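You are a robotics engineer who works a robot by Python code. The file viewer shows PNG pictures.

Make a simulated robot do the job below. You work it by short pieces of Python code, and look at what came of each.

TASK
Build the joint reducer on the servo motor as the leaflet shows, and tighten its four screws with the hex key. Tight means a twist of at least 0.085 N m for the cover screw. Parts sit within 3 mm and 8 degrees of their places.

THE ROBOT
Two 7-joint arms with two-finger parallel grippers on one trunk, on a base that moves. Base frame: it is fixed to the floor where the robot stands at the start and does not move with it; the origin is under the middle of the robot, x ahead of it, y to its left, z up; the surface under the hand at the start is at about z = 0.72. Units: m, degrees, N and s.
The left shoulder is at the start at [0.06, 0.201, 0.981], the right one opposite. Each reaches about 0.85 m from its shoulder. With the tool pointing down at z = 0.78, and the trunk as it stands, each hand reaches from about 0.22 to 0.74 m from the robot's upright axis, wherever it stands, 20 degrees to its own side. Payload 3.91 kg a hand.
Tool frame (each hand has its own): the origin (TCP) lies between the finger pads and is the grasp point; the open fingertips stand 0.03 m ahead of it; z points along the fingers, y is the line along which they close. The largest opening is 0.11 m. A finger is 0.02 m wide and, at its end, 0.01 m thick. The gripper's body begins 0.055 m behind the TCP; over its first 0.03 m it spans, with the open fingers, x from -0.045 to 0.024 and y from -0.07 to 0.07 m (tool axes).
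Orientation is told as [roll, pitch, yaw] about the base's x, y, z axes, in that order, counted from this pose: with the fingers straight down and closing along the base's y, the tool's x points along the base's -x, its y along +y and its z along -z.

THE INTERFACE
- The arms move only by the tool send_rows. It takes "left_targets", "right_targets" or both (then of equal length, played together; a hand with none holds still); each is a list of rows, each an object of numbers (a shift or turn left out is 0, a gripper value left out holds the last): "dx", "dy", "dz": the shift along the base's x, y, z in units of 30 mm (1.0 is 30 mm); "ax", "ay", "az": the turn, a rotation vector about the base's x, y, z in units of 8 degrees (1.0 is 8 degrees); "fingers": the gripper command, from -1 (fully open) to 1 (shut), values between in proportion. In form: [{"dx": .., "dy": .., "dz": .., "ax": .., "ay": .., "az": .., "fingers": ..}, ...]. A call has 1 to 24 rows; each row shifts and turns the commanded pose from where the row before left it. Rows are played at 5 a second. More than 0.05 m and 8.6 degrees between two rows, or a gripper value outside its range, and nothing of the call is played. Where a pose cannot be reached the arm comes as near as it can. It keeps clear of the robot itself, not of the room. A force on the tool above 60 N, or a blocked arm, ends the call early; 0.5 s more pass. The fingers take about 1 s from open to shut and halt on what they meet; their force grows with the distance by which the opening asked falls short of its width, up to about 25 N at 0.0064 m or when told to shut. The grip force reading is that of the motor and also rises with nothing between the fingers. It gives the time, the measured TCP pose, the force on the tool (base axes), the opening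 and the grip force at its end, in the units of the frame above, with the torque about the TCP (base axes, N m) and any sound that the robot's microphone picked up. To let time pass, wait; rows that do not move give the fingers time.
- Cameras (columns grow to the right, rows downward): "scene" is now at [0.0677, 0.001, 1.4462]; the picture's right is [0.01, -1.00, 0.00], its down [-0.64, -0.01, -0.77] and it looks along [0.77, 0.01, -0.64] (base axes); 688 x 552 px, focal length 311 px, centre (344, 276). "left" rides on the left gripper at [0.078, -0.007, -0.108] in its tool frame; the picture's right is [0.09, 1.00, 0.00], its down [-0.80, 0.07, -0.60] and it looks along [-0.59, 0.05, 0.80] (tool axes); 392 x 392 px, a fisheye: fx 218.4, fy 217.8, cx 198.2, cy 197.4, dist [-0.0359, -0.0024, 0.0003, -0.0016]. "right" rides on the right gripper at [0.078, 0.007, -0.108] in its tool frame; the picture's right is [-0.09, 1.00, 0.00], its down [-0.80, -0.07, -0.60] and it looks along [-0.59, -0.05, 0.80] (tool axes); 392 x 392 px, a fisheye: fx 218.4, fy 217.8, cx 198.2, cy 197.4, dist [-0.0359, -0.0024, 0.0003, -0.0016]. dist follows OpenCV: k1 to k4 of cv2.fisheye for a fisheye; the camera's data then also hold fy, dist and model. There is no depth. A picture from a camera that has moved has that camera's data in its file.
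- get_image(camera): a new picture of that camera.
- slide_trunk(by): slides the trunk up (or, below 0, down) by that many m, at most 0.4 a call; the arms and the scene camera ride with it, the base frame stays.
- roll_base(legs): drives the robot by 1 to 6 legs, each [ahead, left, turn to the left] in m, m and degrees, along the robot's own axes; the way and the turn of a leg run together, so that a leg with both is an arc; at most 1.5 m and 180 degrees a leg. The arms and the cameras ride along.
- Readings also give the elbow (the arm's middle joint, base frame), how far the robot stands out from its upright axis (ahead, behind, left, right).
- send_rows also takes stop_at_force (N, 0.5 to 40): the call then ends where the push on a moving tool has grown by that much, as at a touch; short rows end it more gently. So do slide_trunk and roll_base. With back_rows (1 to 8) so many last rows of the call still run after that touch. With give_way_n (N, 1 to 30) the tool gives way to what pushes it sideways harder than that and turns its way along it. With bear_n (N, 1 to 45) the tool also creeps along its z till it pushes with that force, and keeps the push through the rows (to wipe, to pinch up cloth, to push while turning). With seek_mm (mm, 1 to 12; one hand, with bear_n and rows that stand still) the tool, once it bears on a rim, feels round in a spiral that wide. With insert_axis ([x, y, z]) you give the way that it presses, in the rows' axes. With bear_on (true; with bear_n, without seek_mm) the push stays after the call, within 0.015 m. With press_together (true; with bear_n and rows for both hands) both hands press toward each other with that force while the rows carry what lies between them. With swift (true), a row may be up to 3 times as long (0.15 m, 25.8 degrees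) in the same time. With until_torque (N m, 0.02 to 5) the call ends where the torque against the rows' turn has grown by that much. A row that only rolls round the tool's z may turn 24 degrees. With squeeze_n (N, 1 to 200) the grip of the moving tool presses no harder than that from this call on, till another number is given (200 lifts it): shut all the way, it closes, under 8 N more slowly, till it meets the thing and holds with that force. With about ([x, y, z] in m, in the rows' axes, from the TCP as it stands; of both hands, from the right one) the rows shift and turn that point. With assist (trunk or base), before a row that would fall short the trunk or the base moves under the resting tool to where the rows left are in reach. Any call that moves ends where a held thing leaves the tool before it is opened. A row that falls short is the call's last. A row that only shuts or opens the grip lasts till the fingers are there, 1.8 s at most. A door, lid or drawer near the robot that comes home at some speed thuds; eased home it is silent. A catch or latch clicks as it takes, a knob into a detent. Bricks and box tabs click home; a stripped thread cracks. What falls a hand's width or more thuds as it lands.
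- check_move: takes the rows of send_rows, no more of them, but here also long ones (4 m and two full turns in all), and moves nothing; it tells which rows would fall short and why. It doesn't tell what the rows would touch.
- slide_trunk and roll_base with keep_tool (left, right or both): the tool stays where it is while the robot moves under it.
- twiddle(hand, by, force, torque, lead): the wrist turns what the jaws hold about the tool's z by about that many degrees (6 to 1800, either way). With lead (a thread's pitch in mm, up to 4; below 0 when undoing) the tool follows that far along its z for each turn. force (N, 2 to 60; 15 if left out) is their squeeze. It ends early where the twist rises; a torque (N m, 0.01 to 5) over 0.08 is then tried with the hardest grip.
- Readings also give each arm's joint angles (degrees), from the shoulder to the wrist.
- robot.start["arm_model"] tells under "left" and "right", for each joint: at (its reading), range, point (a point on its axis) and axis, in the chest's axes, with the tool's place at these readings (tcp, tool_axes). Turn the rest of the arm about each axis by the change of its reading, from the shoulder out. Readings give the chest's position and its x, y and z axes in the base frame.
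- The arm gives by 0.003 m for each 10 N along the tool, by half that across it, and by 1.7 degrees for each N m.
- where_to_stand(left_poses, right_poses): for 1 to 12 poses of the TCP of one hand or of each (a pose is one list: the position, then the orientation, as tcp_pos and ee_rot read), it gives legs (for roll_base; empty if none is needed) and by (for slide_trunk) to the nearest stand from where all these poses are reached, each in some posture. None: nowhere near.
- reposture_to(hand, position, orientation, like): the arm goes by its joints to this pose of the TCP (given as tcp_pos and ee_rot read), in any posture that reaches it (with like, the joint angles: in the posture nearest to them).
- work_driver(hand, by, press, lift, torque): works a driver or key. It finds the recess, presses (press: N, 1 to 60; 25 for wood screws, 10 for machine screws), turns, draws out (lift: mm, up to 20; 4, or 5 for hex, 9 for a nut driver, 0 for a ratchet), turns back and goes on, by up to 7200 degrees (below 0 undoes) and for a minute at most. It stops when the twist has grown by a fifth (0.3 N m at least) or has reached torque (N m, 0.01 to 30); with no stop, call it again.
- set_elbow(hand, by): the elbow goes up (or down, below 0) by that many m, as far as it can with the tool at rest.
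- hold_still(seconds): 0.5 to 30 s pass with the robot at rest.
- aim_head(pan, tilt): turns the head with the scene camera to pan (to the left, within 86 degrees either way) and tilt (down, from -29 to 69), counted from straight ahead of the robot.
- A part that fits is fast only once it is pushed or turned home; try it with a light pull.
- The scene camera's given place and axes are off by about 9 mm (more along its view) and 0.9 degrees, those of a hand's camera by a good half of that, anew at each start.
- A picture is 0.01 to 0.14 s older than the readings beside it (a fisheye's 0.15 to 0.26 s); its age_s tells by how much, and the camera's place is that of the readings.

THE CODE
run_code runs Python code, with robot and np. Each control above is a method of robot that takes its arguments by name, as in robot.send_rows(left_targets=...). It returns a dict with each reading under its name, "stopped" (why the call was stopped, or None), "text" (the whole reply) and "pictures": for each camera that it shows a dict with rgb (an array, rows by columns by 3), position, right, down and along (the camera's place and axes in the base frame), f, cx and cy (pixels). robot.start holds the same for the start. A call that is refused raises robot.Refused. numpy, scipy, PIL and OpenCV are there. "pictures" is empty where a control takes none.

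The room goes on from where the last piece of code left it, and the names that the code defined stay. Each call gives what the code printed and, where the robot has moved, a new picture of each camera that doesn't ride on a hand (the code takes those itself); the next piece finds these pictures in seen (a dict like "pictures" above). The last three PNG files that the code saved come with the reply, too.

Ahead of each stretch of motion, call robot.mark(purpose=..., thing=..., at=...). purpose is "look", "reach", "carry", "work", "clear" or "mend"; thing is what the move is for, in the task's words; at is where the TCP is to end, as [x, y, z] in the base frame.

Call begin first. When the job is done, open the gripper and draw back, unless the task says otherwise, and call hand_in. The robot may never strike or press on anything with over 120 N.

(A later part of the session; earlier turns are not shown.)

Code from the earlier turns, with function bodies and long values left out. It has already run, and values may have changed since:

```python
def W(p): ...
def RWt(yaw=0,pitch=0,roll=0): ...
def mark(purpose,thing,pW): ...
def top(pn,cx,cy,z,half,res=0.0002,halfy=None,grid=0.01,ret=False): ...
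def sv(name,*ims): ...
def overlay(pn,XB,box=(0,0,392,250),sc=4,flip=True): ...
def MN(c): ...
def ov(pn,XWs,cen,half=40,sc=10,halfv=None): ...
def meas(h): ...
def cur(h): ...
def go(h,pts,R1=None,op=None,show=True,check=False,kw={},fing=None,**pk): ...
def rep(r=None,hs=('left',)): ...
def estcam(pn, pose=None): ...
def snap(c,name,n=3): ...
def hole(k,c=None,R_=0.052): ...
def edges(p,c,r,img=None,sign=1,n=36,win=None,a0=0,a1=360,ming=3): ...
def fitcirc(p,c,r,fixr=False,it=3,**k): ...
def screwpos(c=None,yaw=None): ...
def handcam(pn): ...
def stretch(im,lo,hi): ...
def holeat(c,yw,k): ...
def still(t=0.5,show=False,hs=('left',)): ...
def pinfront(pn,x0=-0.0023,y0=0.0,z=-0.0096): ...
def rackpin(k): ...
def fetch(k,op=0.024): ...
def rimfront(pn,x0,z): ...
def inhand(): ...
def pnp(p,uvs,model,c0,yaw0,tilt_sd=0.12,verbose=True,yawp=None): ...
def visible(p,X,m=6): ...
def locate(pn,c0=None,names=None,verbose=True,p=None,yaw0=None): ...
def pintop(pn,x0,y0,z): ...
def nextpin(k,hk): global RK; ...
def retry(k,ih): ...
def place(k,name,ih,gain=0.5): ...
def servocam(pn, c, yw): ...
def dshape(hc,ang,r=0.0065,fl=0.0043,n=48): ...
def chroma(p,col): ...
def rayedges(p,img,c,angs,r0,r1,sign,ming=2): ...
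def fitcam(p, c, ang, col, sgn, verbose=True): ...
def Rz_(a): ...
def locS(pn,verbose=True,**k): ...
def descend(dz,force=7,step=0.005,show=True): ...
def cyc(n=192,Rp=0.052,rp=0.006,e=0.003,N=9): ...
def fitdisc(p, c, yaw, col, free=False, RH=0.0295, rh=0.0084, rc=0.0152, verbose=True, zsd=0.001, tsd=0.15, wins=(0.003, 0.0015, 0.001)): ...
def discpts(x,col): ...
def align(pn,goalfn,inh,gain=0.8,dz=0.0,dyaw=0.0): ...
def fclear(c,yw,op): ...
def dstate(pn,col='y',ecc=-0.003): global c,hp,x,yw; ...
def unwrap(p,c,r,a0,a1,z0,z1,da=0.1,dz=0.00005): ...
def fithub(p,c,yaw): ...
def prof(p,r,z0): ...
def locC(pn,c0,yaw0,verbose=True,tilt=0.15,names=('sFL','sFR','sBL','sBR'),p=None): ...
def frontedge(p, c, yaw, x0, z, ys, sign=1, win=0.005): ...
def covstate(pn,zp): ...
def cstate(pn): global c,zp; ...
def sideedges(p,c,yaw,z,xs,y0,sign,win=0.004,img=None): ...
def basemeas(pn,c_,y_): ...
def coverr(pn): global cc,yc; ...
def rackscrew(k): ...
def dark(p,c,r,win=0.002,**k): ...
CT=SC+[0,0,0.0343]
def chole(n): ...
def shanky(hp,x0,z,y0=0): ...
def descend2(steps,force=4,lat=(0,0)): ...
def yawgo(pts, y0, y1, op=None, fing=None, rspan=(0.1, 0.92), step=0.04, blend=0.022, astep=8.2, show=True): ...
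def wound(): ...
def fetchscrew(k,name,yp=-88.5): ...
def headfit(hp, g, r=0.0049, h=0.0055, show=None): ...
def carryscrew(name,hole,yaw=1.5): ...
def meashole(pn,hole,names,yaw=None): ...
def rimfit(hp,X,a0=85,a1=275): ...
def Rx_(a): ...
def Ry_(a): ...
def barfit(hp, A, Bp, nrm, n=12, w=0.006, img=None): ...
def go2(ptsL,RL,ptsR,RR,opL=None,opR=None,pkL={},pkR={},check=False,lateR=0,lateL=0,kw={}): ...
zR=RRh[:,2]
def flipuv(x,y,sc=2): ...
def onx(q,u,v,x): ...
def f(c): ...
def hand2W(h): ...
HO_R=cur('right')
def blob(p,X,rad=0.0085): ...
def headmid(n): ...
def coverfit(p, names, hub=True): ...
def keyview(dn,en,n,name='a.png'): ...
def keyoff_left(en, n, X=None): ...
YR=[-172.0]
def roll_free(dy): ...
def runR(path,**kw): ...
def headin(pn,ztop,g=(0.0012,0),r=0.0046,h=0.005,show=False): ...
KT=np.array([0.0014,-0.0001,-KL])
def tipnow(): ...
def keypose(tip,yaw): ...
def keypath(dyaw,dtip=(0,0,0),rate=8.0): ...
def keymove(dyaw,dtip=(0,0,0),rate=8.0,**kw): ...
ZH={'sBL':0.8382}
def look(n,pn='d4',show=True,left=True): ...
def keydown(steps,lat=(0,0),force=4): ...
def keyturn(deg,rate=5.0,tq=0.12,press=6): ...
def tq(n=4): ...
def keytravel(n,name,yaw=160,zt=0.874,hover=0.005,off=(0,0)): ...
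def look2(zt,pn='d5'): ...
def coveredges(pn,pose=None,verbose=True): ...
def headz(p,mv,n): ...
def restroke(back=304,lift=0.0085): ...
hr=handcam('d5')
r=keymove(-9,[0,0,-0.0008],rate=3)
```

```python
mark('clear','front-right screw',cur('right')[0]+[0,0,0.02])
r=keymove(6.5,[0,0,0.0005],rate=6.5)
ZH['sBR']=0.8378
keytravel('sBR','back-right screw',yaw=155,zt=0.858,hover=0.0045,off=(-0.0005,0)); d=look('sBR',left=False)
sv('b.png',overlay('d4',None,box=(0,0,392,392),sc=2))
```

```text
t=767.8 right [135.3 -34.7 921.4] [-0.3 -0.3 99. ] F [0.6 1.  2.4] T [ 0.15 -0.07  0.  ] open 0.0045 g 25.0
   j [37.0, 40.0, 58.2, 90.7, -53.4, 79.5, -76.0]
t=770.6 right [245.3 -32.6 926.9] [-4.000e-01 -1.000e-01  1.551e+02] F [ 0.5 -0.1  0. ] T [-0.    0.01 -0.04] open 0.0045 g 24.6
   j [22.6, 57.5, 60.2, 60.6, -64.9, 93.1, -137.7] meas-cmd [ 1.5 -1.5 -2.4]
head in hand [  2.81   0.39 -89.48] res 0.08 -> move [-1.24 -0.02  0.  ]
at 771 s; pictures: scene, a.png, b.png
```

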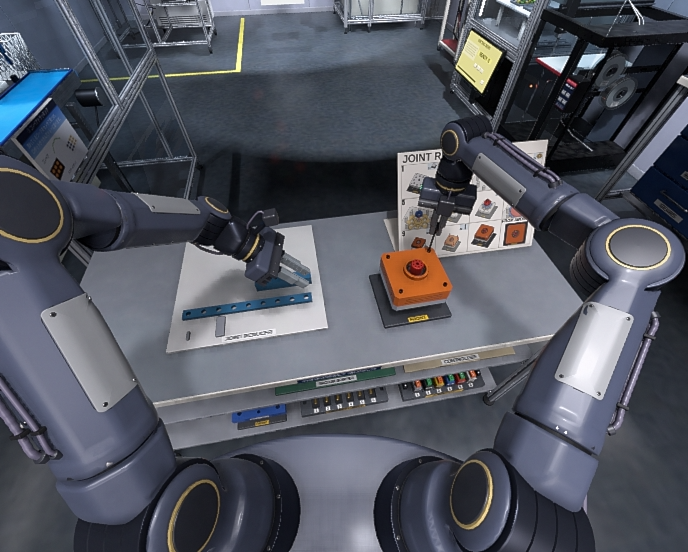

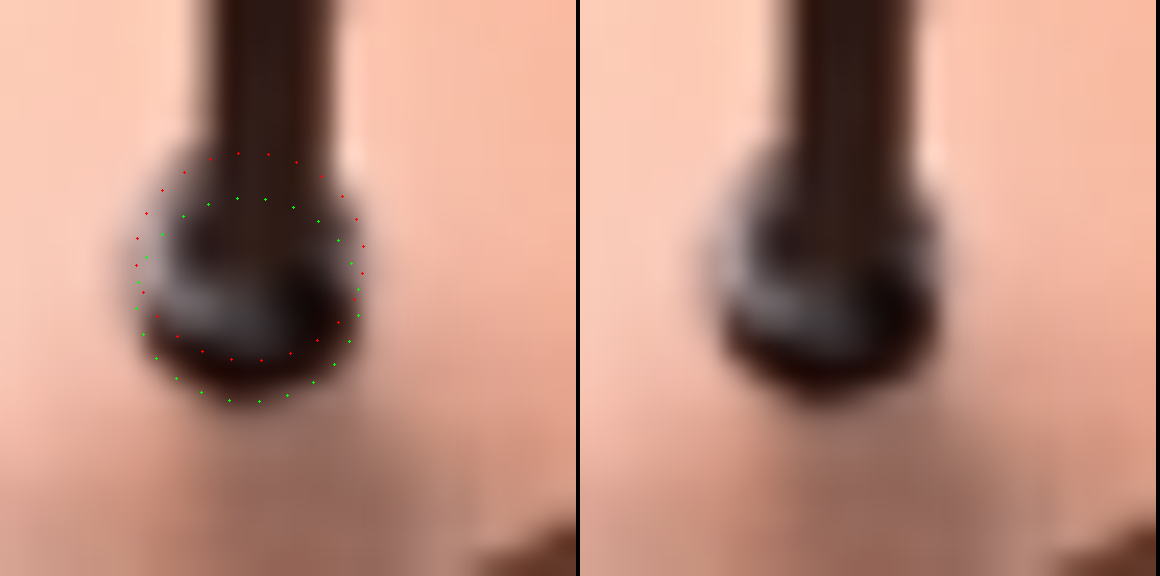

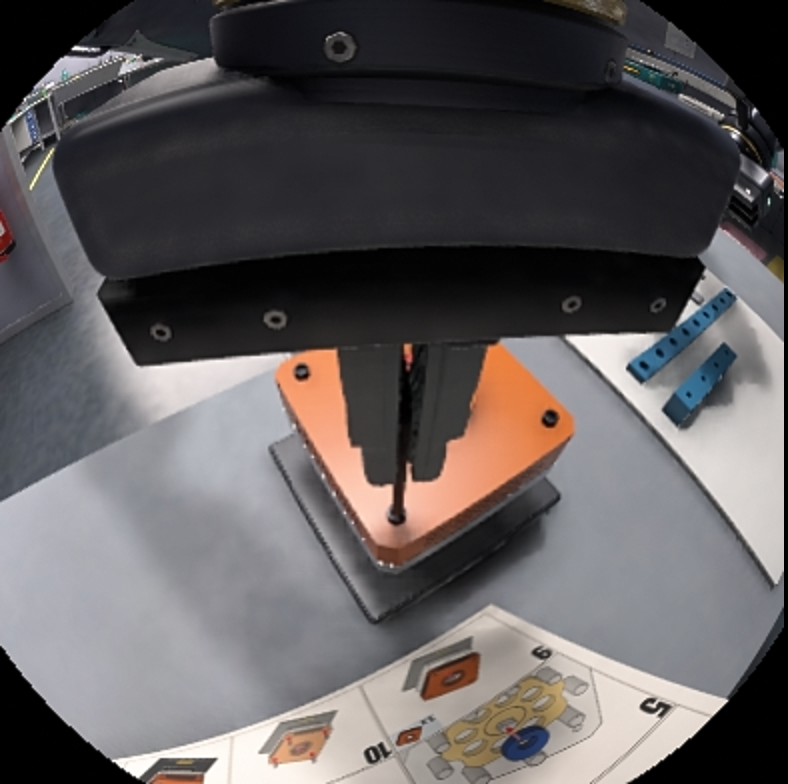

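```python
KV=np.array([0.00185,0.00015])
mark('work','back-right screw',cur('right')[0]+[0,0,-0.006])
r=keydown([0.0002,0.0006]+[0.001]*8,lat=(-0.0010,0.0002))
d=look2(-0.0858)
```

```text
STOPPED: stopped in row 8 (right hand): the force on the tool changed by as much as was asked; the commanded pose now lies on the row's line, as far along as the tool got
t=773.2 right [243.7 -30.2 925.3] [ -0.5  -0.2 154.9] F [-0.2  0.3  1.2] T [-0.01 -0.01  0.02] open 0.0045 g 24.6
  >> stopped in row 8 (right hand): the force on the tool changed by as much as was asked; the commanded pose now lies on the row's line, as far along as the tool got
z 0.9253 0.9252 head [  0.86   0.95 -85.8 ] 0.13 -> move [ 0.56 -1.14  0.  ] F [-0.18734076  0.198503   -0.07      ]
at 774 s; pictures: scene, a.png
```

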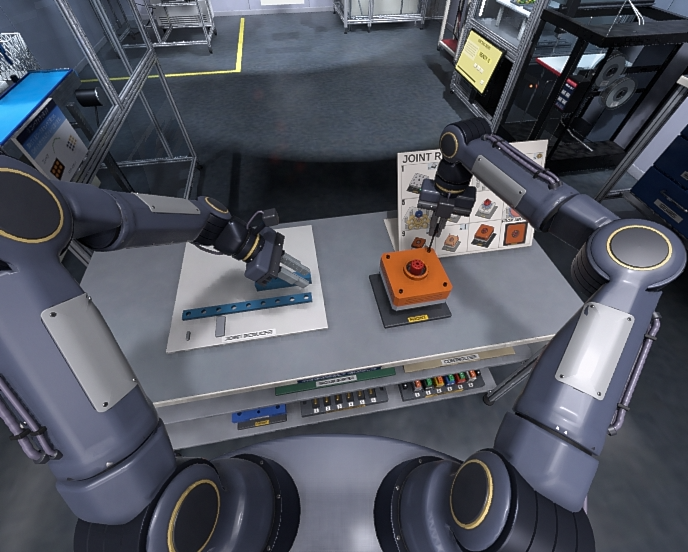

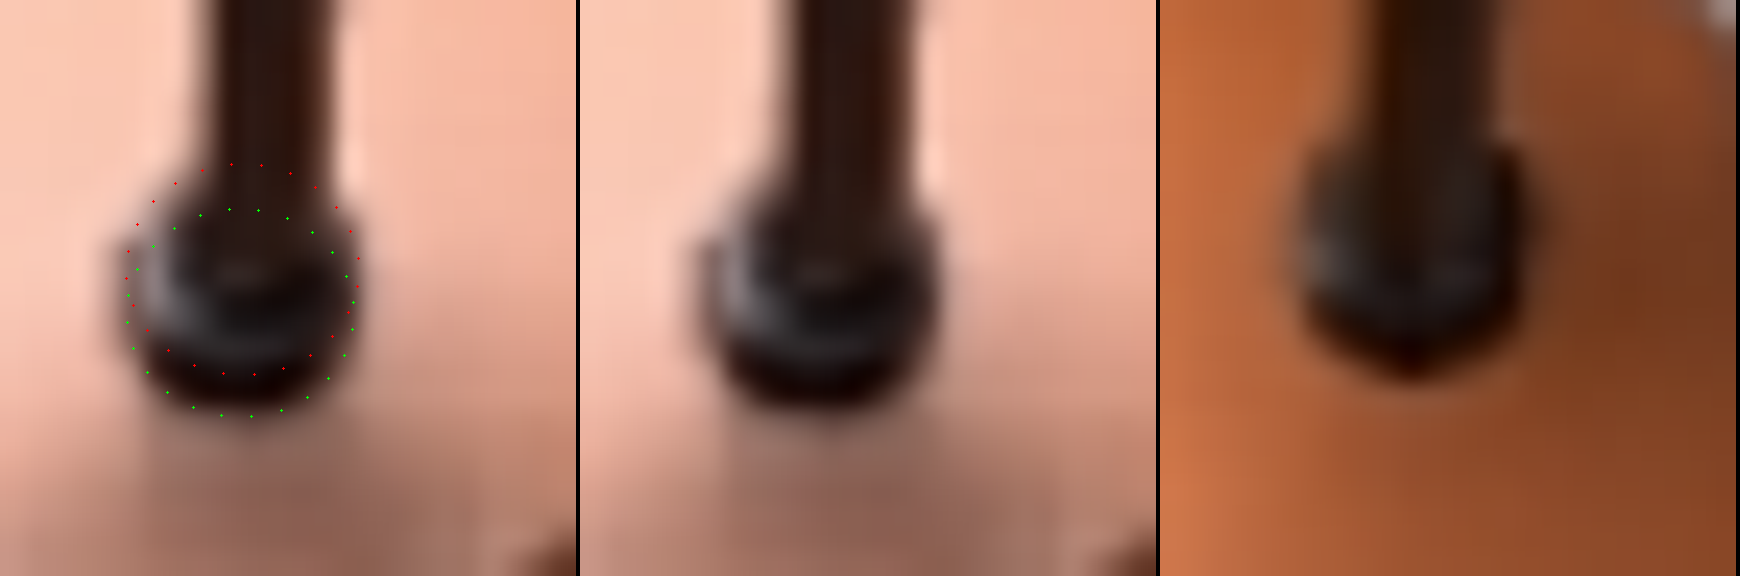

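```python
keymove(0,[0.0002,-0.0008,0.0])
r=keyturn(100,rate=5,tq=0.13,press=5)
snap('right','d5',3); print(headin('d5',-0.0838))
hr=handcam('d5'); sv('a.png',ov(hr,[],KT,half=12,sc=24),ov(handcam('d6'),[],KT,half=12,sc=24))
```

```text
t=774.3 right [244.4 -31.2 925. ] [ -0.5  -0.3 154.9] F [ 0.2  0.7 -0.3] T [-0.03 -0.01  0.  ] open 0.0045 g 25.0
   j [22.8, 57.5, 60.0, 61.1, -64.8, 92.6, -137.4]
t=778.7 right [241.9 -31.3 921.2] [ 0.   0.1 55. ] F [-0.8  0.2  2.6] T [-0.03  0.01  0.01] open 0.0045 g 24.8
   turned 100 j [17.5, 51.7, 43.5, 62.0, -52.5, 85.4, -41.0]
(array([ 0.00228982,  0.00042468, -0.0838    ]), 0.06836483243820332)
at 779 s; pictures: scene, a.png
```

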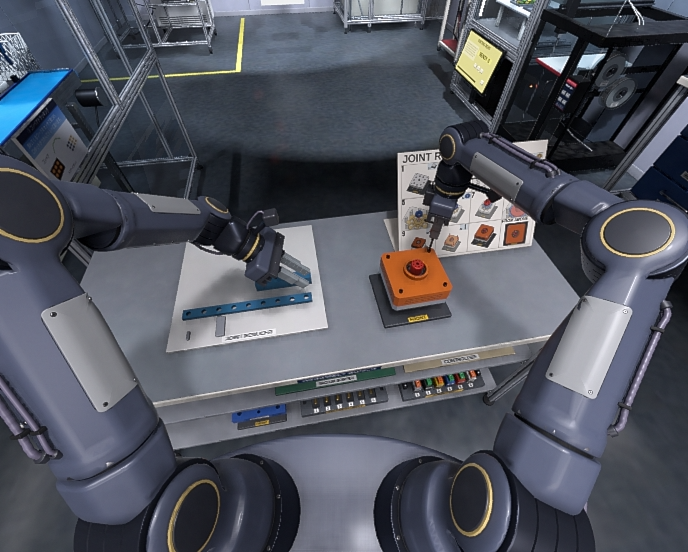

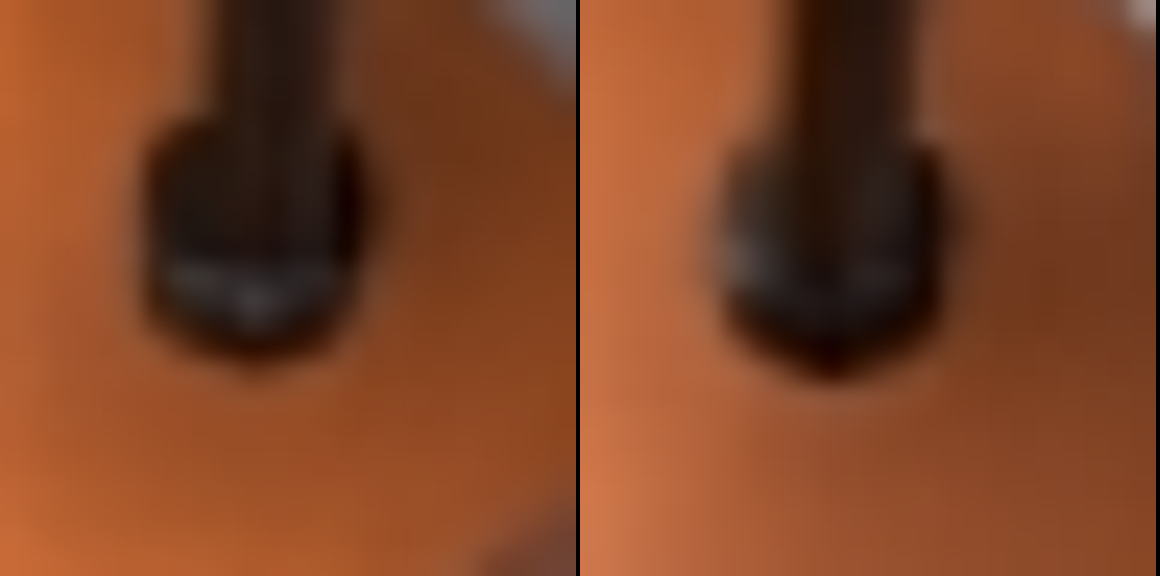

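```python
r=keyturn(100,rate=5,tq=0.13,press=6)
if not r['stopped']: r=keyturn(100,rate=5,tq=0.13,press=6)
snap('right','d5',3); print(headin('d5',-0.0838))
if r['stopped']:
    r=keymove(-9,[0,0,-0.0008],rate=3); T=tq(3)
```

```text
STOPPED: stopped in row 15 (right hand): the torque grew by the amount asked; the commanded pose is now the measured one
t=782.2 right [240.4 -31.4 920. ] [ -0.4   0.1 -13.3] F [ 1.1  0.1 -0.9] T [ 0.01  0.   -0.01] open 0.0045 g 24.9
  >> stopped in row 15 (right hand): the torque grew by the amount asked; the commanded pose is now the measured one
   turned 68.3 j [11.6, 48.4, 30.2, 62.3, -42.8, 81.1, 23.6]
(array([ 0.00199022,  0.00044474, -0.0838    ]), 0.0732906188181792)
t=783.2 right [240.6 -31.1 919.9] [ -0.7   0.  -22.2] F [-0.3 -1.6  2.1] T [-0.12  0.03  0.21] open 0.0046 g 24.8
   j [10.5, 48.2, 28.3, 62.1, -41.8, 80.8, 32.0]
Tz [0.15 0.16 0.15] mean 0.153 T [-0.16 -0.02  0.15] F [-0.4 -2.4  2.2] yaw -22.2 z 0.9199 open 0.0046
at 785 s; pictures: scene
```

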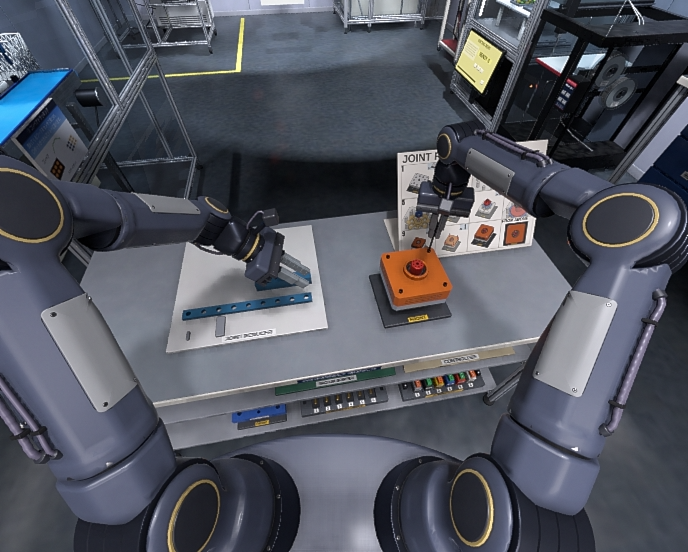

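```python
snap('right','d8',5)
mark('clear','back-right screw',cur('right')[0]+[0,0,0.03])
r=keymove(6.5,[0,0,0.0005],rate=6.5)
ZH['sFL']=0.8386
keytravel('sFL','front-left screw',yaw=160,zt=0.875,hover=0.005,off=(-0.0005,0)); d=look('sFL',left=True)
sv('b.png',overlay('d4',None,box=(0,0,392,392),sc=2))
```

```text
t=785.4 right [240.4 -30.9 919.9] [ -0.6   0.2 -16.2] F [ 0.1 -1.4  0.3] T [-0.08 -0.02 -0.01] open 0.0047 g 25.2
   j [11.0, 48.2, 29.1, 62.3, -42.2, 80.9, 26.2]
t=792.6 right [134.1  74.3 931.3] [ -0.2   0.  159.5] F [ 0.4 -0.3 -1. ] T [0.   0.02 0.02] open 0.0047 g 25.1
   j [25.1, 45.4, 62.8, 93.4, -56.2, 83.5, -118.5] meas-cmd [1.1 0.2 0.7]
head in hand [  3.51   1.29 -92.83] res 0.07 -> move [-1.95 -0.5   0.  ]
head mid [132.7  74.8 835.3] key dX [1.  1.  0.6 0.6 0.8 0.9]
at 793 s; pictures: scene, a.png, b.png
```

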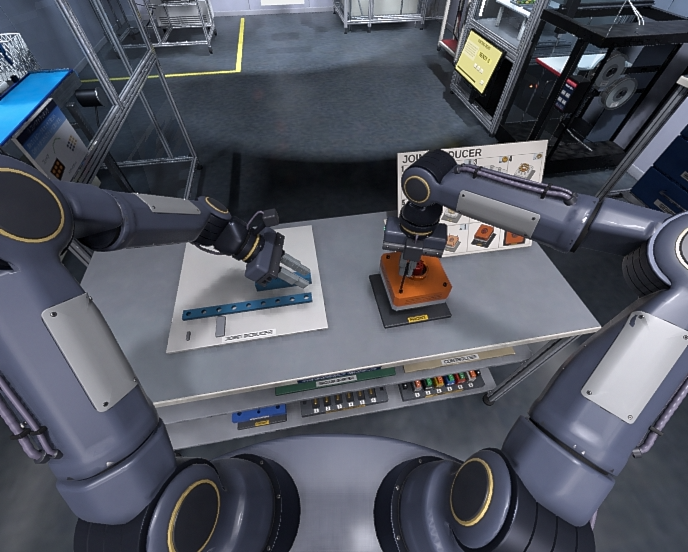

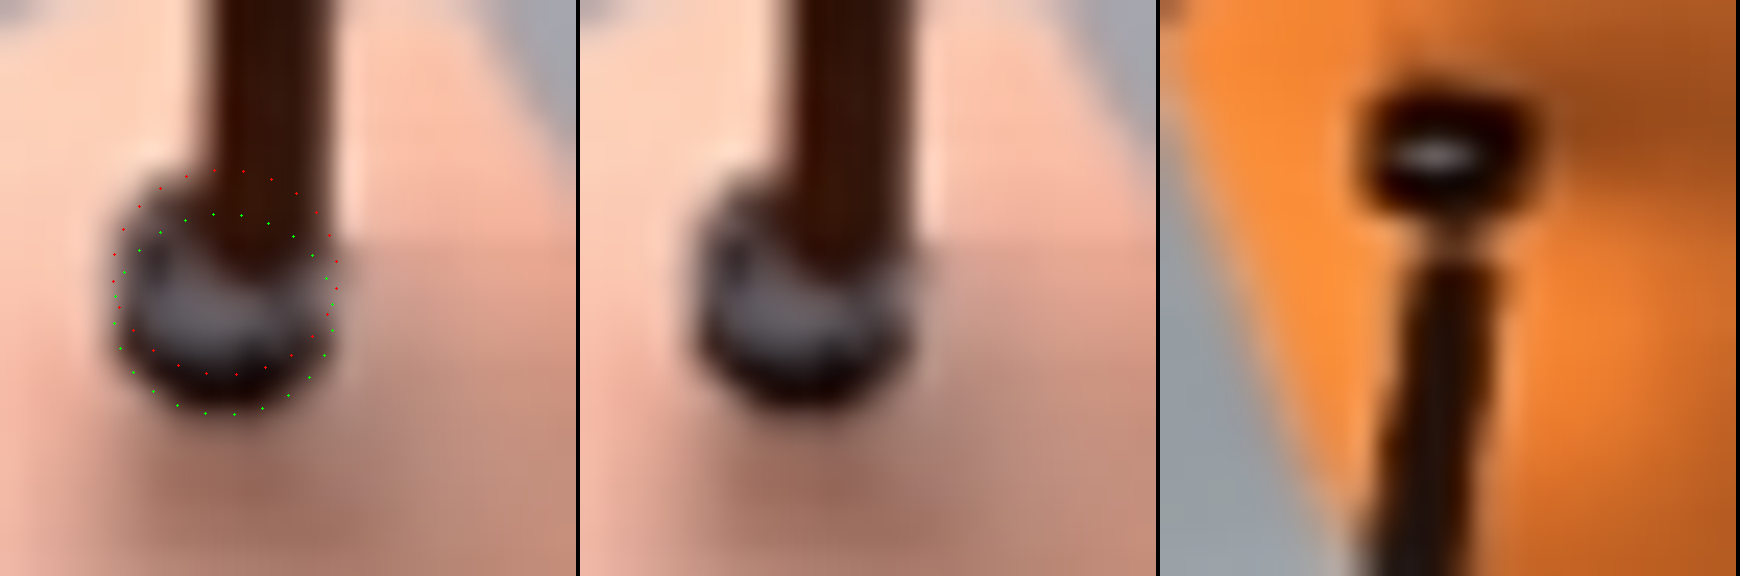

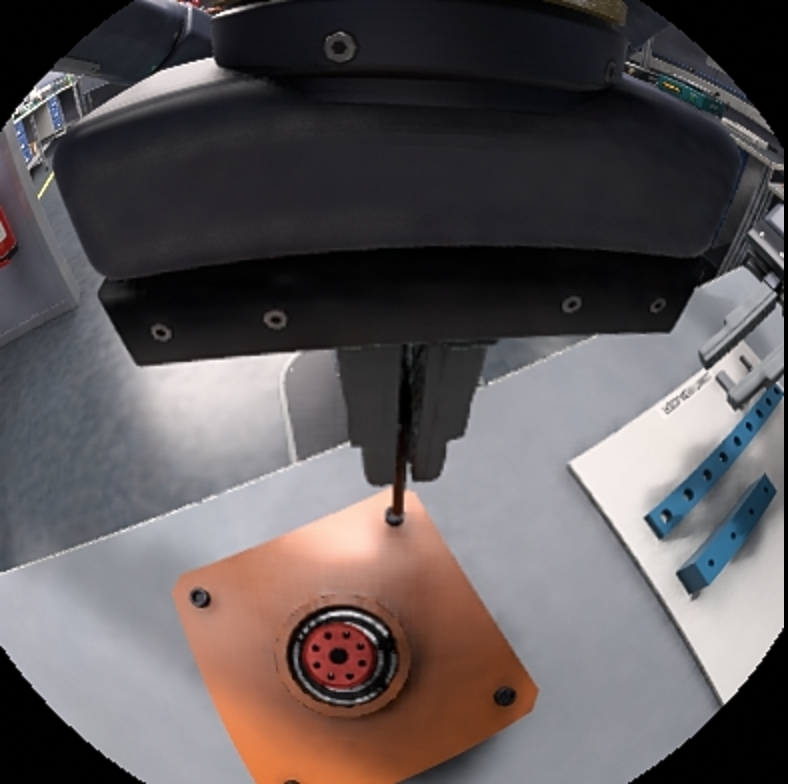

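```python
mark('reach','front-left screw',cur('right')[0]+[0,0,-0.004])
keymove(0,[-0.0013,-0.0004,-0.0035]); d=look('sFL',left=True)
```

```text
t=793.8 right [132.9  73.7 927.6] [-3.0e-01 -1.0e-01  1.6e+02] F [-0.6 -0.9  0. ] T [ 0.03 -0.01  0.01] open 0.0047 g 25.0
   j [25.4, 45.5, 62.7, 94.1, -56.5, 82.9, -118.6]
head in hand [  1.48   0.7  -89.03] res 0.09 -> move [ 0.16 -0.64  0.  ]
head mid [132.4  74.8 835.8] key dX [-0.9 -0.9 -0.6 -0.6 -0.9 -0.9]
at 794 s; pictures: scene, a.png
```

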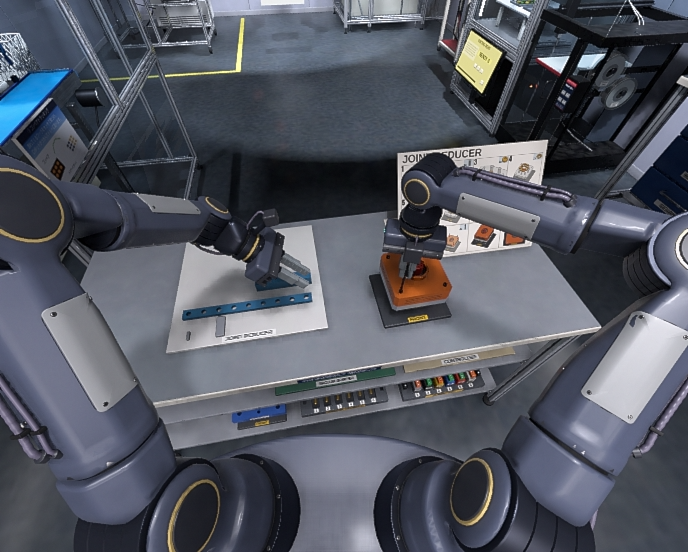

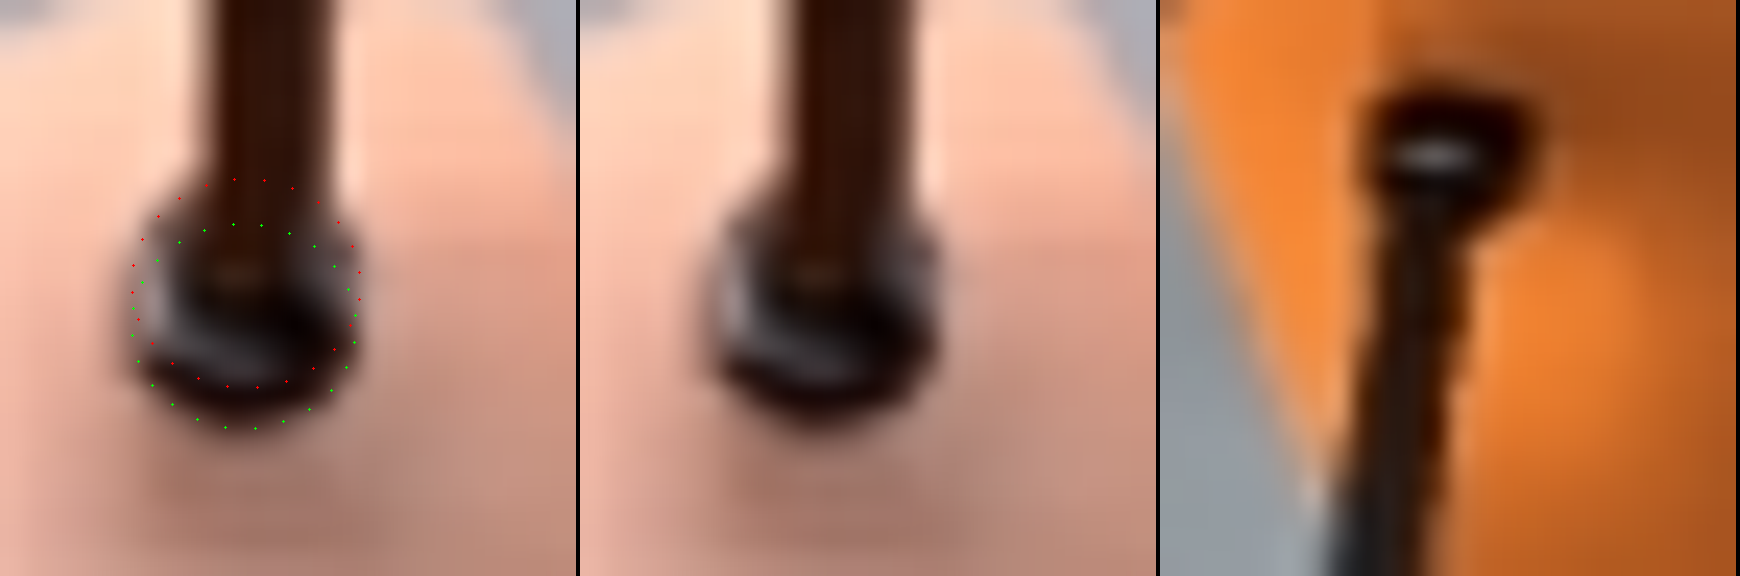

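```python
mark('work','front-left screw',cur('right')[0]+[0,0,-0.006])
r=keydown([0.0003]+[0.001]*8,lat=(0.0002,-0.0005))
r=keyturn(120,rate=5,tq=0.13,press=5)
snap('right','d5',3); print(headin('d5',-0.0838))
hr=handcam('d5'); sv('a.png',ov(hr,[],KT,half=12,sc=24),ov(handcam('d6'),[],KT,half=12,sc=24))
```

```text
STOPPED: stopped in row 7 (right hand): the force on the tool changed by as much as was asked; the commanded pose now lies on the row's line, as far along as the tool got
t=796.1 right [133.3  72.8 923.5] [-3.0e-01 -1.0e-01  1.6e+02] F [ 0.3 -0.4 -0.4] T [0. 0. 0.] open 0.0047 g 25.3
  >> stopped in row 7 (right hand): the force on the tool changed by as much as was asked; the commanded pose now lies on the row's line, as far along as the tool got
t=801.3 right [129.9  73.5 923.8] [-0.1  0.4 40. ] F [-0.2 -0.9  4.2] T [ 0.    0.   -0.03] open 0.0047 g 24.8
   turned 120 j [11.1, 34.7, 37.1, 94.7, -41.7, 71.1, -8.4]
(array([ 0.00146487,  0.00050108, -0.0838    ]), 0.035967969494967784)
at 801 s; pictures: scene, a.png
```

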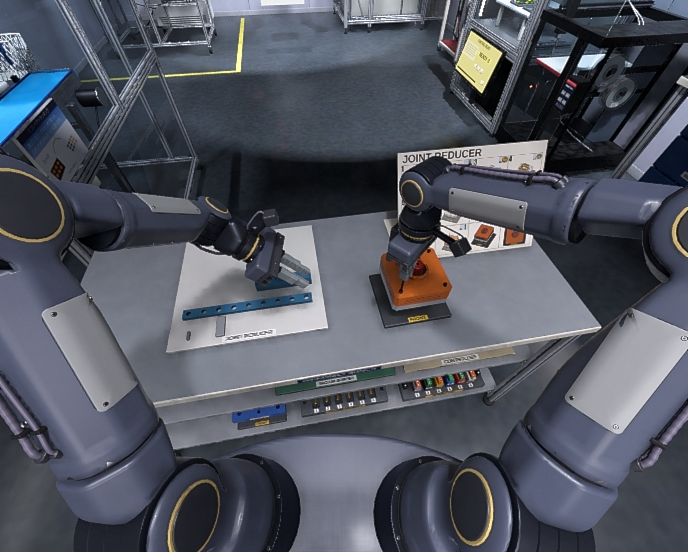

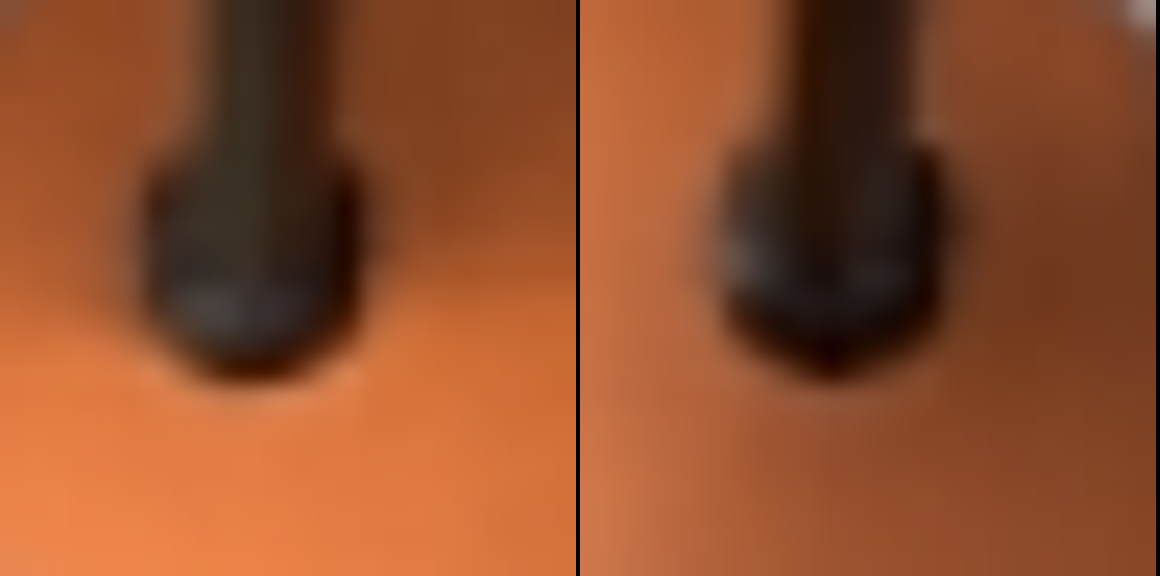

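```python
r=keyturn(92,rate=5.5,tq=0.13,press=6)
if not r['stopped']: r=keyturn(90,rate=5.5,tq=0.13,press=6)
snap('right','d5',3); print(headin('d5',-0.0838))
hr=handcam('d5'); sv('a.png',ov(hr,[],KT,half=12,sc=24),ov(handcam('d6'),[],KT,half=12,sc=24))
```

```text
t=805.1 right [131.5  74.7 923.9] [ -0.2   0.  -51.8] F [-0.1  1.2  5.9] T [0.11 0.01 0.01] open 0.0047 g 25.7
   turned 92 j [-3.0, 30.9, 16.7, 94.7, -30.6, 65.6, 75.3]
t=809.0 right [132.5  75.3 923.3] [ 1.000e-01 -2.000e-01 -1.422e+02] F [-0.5 -0.2  5.7] T [-0.03  0.04 -0.01] open 0.0047 g 24.9
   turned 90 j [-18.1, 30.4, -4.1, 94.3, -19.9, 62.1, 157.1]
(array([ 0.00145389,  0.00037183, -0.0838    ]), 0.05652254933309401)
at 809 s; pictures: scene, a.png
```

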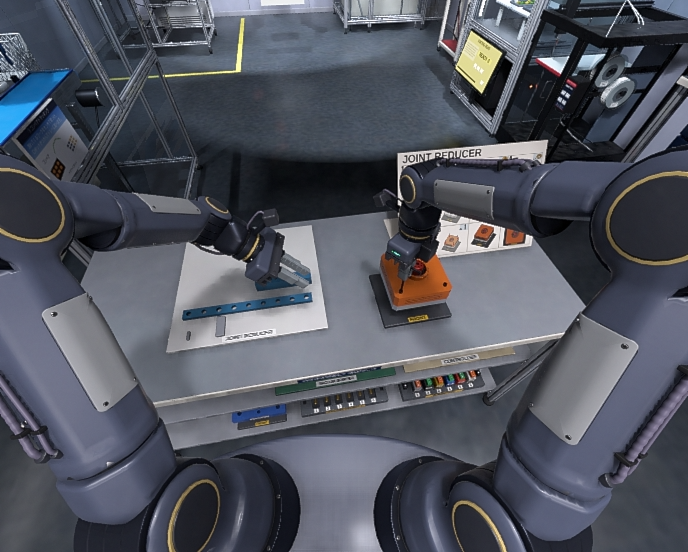

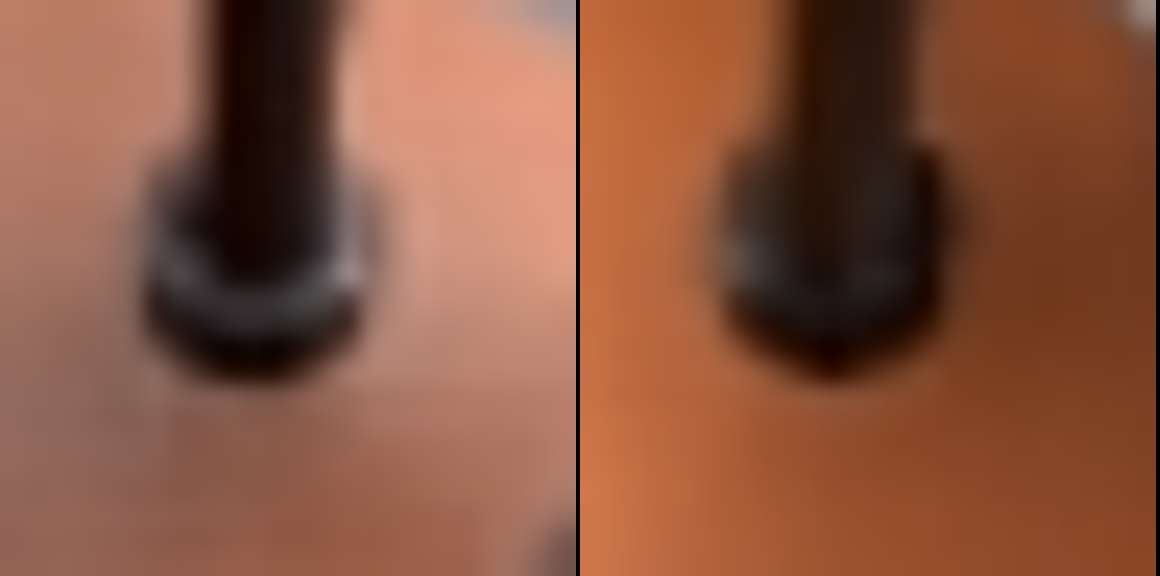

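```python
ZH['sFL']=0.9233+0.0008-0.0858
restroke(back=210,lift=0.007); d=look('sFL',left=True)
```

```text
t=812.2 right [129.2  73.  927.6] [-0.2 -0.1 67.9] F [-0.1 -0.7 -1.3] T [-0.01 -0.01  0.02] open 0.0047 g 25.4
   j [11.2, 34.0, 37.1, 94.8, -41.0, 70.9, -36.8] meas-cmd [-0.8  0.4 -2.7]
head in hand [  1.87   0.46 -89.23] res 0.1 -> move [-0.28  0.14  0.  ]
head mid [132.5  74.8 835.4] key dX [-0.1 -0.1 -0.6 -0.5 -0.5 -0.7]
at 813 s; pictures: scene, a.png
```

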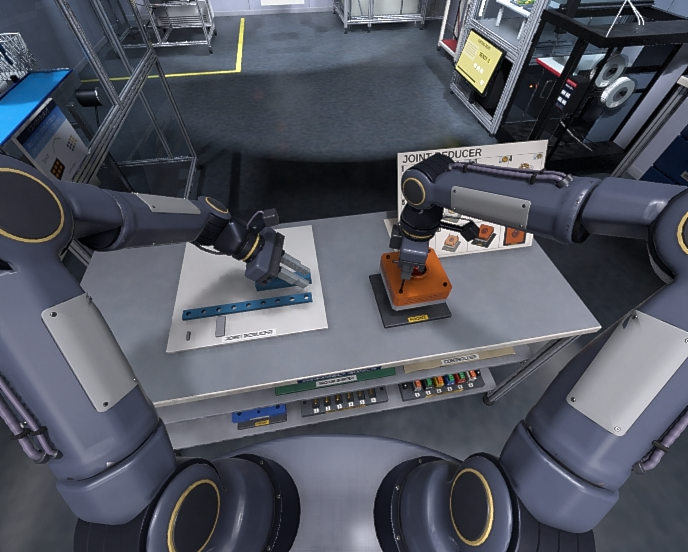

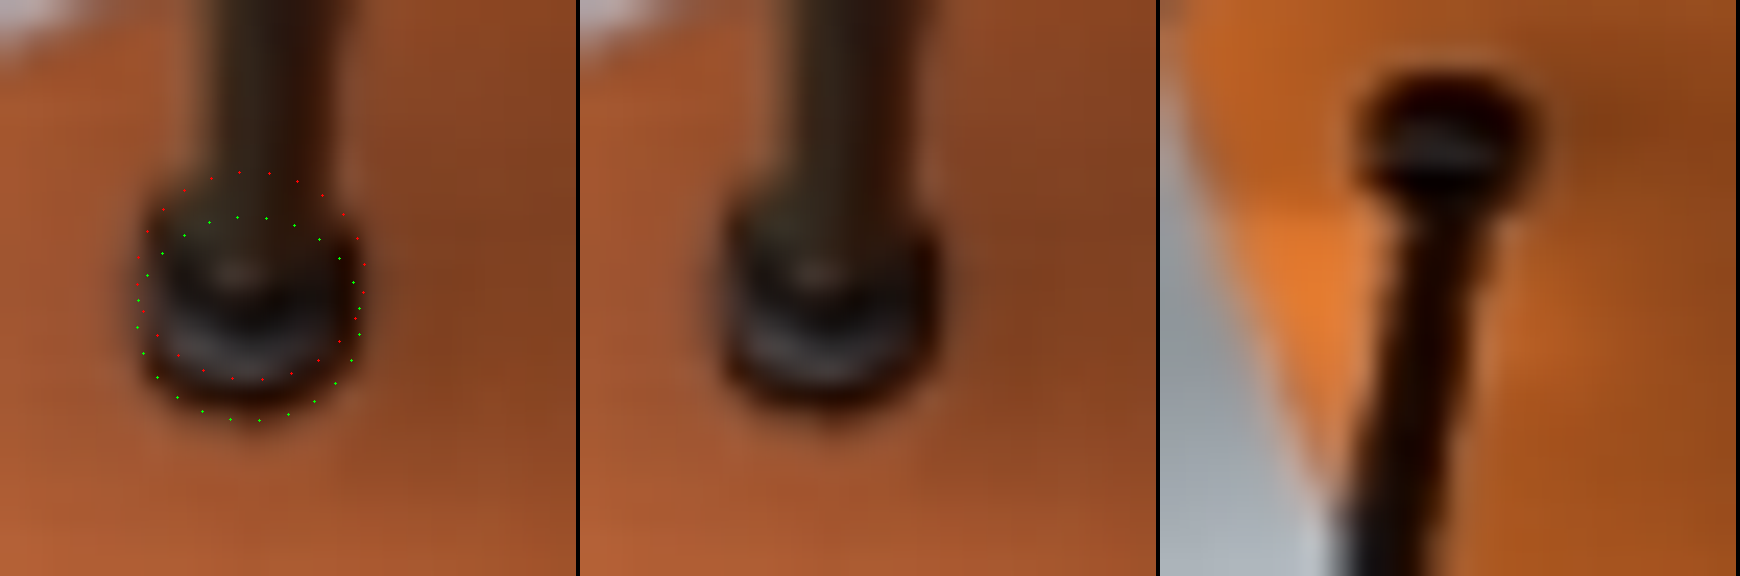

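```python
r=keydown([0.0015]+[0.001]*9,lat=(-0.0001,0))
r=keyturn(120,rate=5,tq=0.13,press=6)
snap('right','d5',3); print(headin('d5',-0.0838))
if r['stopped']:
    r=keymove(-9,[0,0,-0.0008],rate=3); T=tq(3)
hr=handcam('d5'); sv('a.png',ov(hr,[],KT,half=12,sc=24),ov(handcam('d6'),[],KT,half=12,sc=24))
```

```text
STOPPED: stopped in row 10 (right hand): the force on the tool changed by as much as was asked; the commanded pose now lies on the row's line, as far along as the tool got
t=815.3 right [131.3  72.5 920.4] [-0.3  0.  67.7] F [ 0.4  0.2 -1.2] T [0.02 0.01 0.03] open 0.0047 g 24.6
  >> stopped in row 10 (right hand): the force on the tool changed by as much as was asked; the commanded pose now lies on the row's line, as far along as the tool got
STOPPED: stopped in row 11 (right hand): the torque grew by the amount asked; the commanded pose is now the measured one
t=818.0 right [130.9  73.9 921. ] [-0.4  0.1 19.7] F [1.2 0.7 0.2] T [ 0.02 -0.07 -0.03] open 0.0047 g 25.8
  >> stopped in row 11 (right hand): the torque grew by the amount asked; the commanded pose is now the measured one
   turned 48.3 j [3.5, 32.2, 25.9, 95.3, -36.0, 67.2, 7.9]
(array([ 0.00229493,  0.00048485, -0.0838    ]), 0.08431635576378671)
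t=819.0 right [131.2  74.  921. ] [-0.5  0.2 11.5] F [-0.2 -0.5  2.1] T [-0.03 -0.03  0.17] open 0.0046 g 25.4
   j [2.2, 32.0, 24.0, 95.1, -35.1, 66.9, 15.4]
Tz [0.2  0.1  0.13] mean 0.143 T [-0.03 -0.02  0.14] F [ 0.5 -0.5  2.3] yaw 11.2 z 0.921 open 0.0046
at 820 s; pictures: scene, a.png
```

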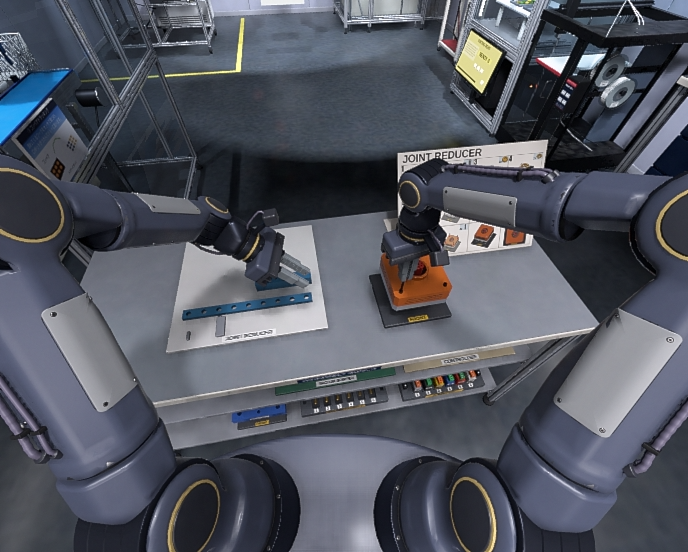

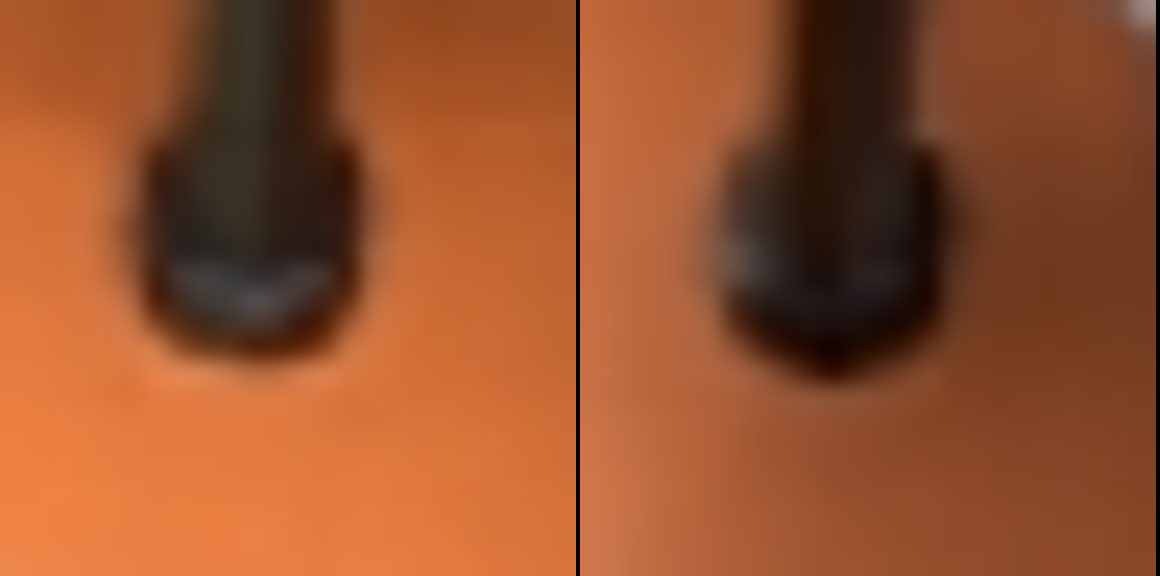

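```python
r=keymove(-2.5,[0,0,0],rate=2.5); T=tq(3)
snap('left','e8',8); snap('right','d9',5)
pl=estcam('e8'); ims=[]
for n in ('sBL','sFL'):
    H=chole(n); ims.append(top(pl,H[0],H[1]+0.004,CT[2],0.02,0.00008,halfy=0.024,grid=0.005))
sv('a.png',*ims); print(chole('sBL'),chole('sFL'),W(pl['position']))
sv('b.png',ov(pl,[],CT+[0,0.05,0],half=62,sc=11,halfv=32))
```

```text
t=820.9 right [131.3  74.  921. ] [-0.6  0.3  9.2] F [ 0.5 -1.1  1.8] T [-0.05 -0.03  0.24] open 0.0046 g 24.9
   j [1.8, 32.0, 23.5, 95.0, -34.9, 66.9, 17.6]
Tz [0.19 0.2  0.16] mean 0.183 T [-0.01 -0.02  0.18] F [ 0.6 -0.4  2.1] yaw 8.8 z 0.921 open 0.0046
[0.24016794 0.07759505 0.8313    ] [0.13220495 0.07476794 0.8313    ] [0.1872757  0.32680942 1.02823278]
at 822 s; pictures: scene, a.png, b.png
```

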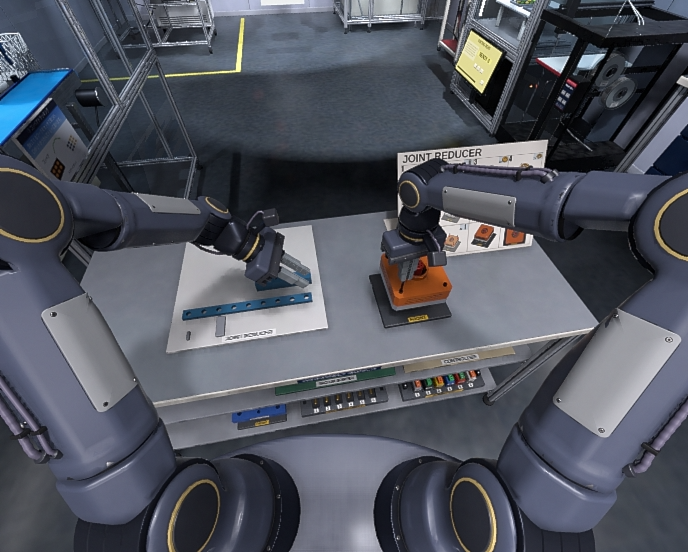

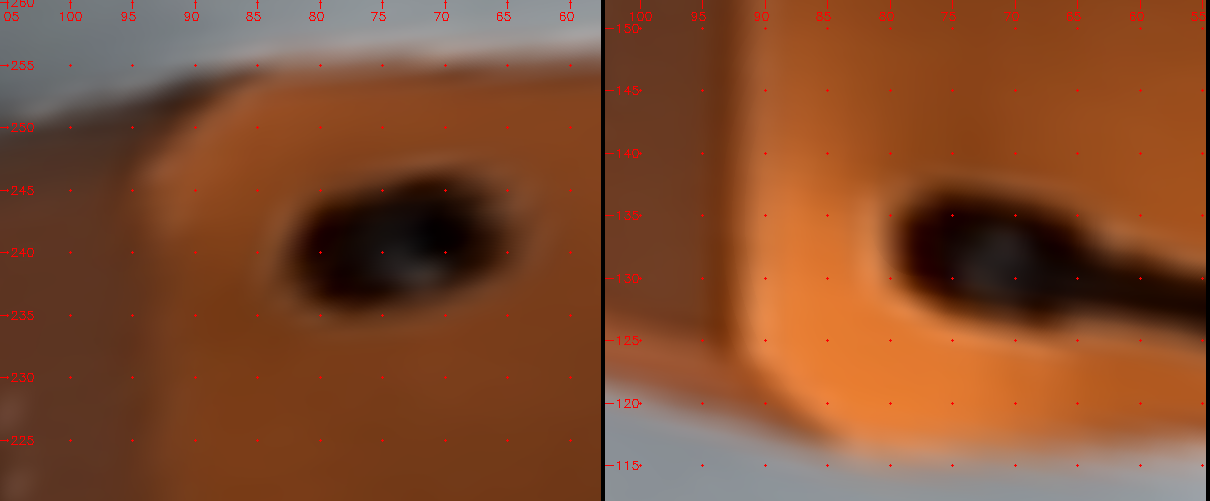

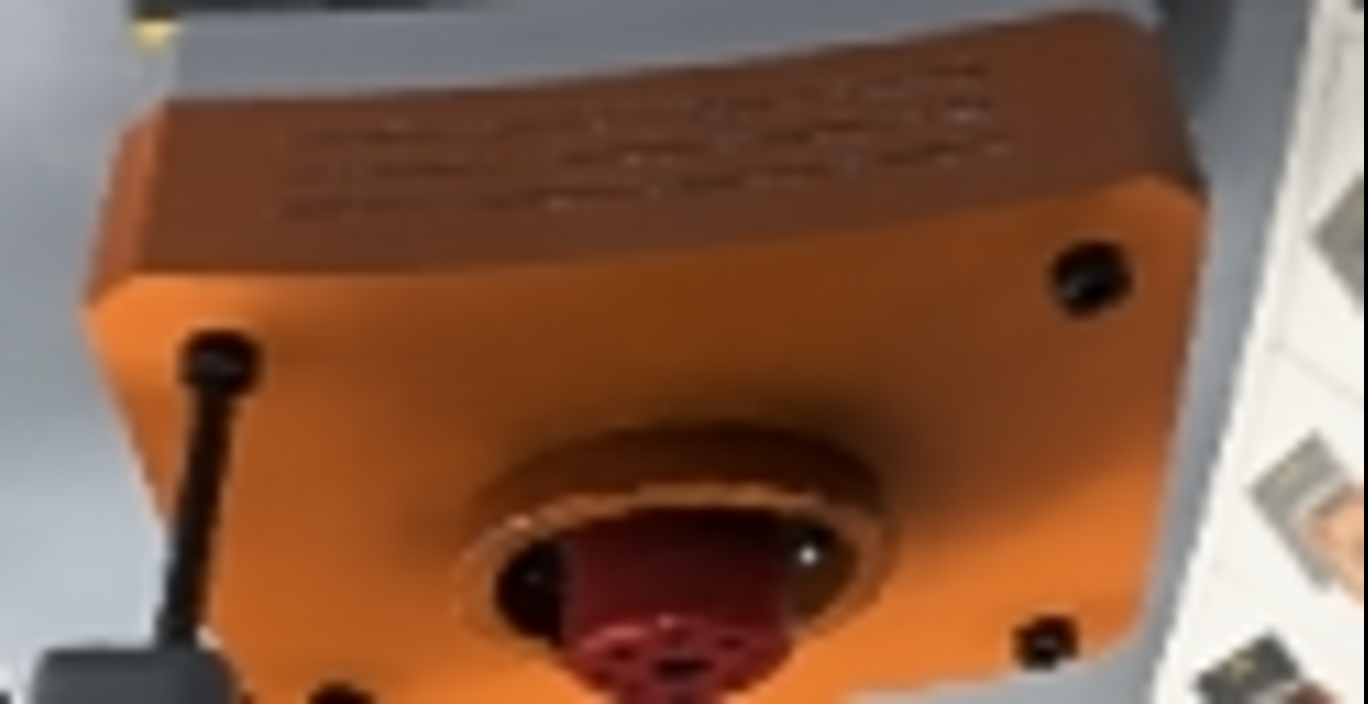

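```python
mark('clear','front-left screw',cur('right')[0]+[0,0,0.02])
r=keymove(8,[0,0,0.0005],rate=8)
pr,Rr=cur('right'); mark('carry','hex key',HO_R[0])
go('right',[pr+[0,0,0.004]],Rr,show=False)
pr,Rr=cur('right')
go('right',[[pr[0],pr[1],0.968],HO_R[0]-0.065*zR,HO_R[0]],HO_R[1],step=0.02,rspan=(0.1,0.68),blend=0.022)
still(); snap('left','h5',4); snap('right','g5',4); rep(None,('left','right'))
sv('a.png',top(handcam('h4'),-0.015,-0.005,-0.0235,0.055,0.00013,halfy=0.035),top(handcam('h5'),-0.015,-0.005,-0.0235,0.055,0.00013,halfy=0.035))
sv('b.png',ov(handcam('g4'),[],[0,0,-0.045],half=35,sc=9),ov(handcam('g5'),[],[0,0,-0.045],half=35,sc=9))
```

```text
t=823.0 right [131.3  74.3 920.9] [-0.6  0.2 16.5] F [ 0.  -0.8  1.2] T [ 0.01 -0.04  0.  ] open 0.0047 g 25.0
   j [2.6, 32.2, 24.8, 95.0, -35.6, 67.2, 10.8]
t=826.7 right [165.4 250.9 918.1] [44.3  0.  -9.7] F [-1.3  0.2 -1.3] T [0.   0.02 0.  ] open 0.0047 g 24.9
   meas-cmd [ 0.4  0.6 -2.3]
t=827.2 left [174.7 304.3 897.2] [ 0.3 45.1 80.2] F [-0.1 -0.2  0.3] T [-0.02 -0.04  0.02] open 0.0234 g 0.0
t=827.2 right [165.4 251.1 918.3] [44.3  0.  -9.7] F [-0.   0.1 -0.2] T [ 0.04 -0.03 -0.03] open 0.0047 g 25.3
at 827 s; pictures: scene, a.png, b.png
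```

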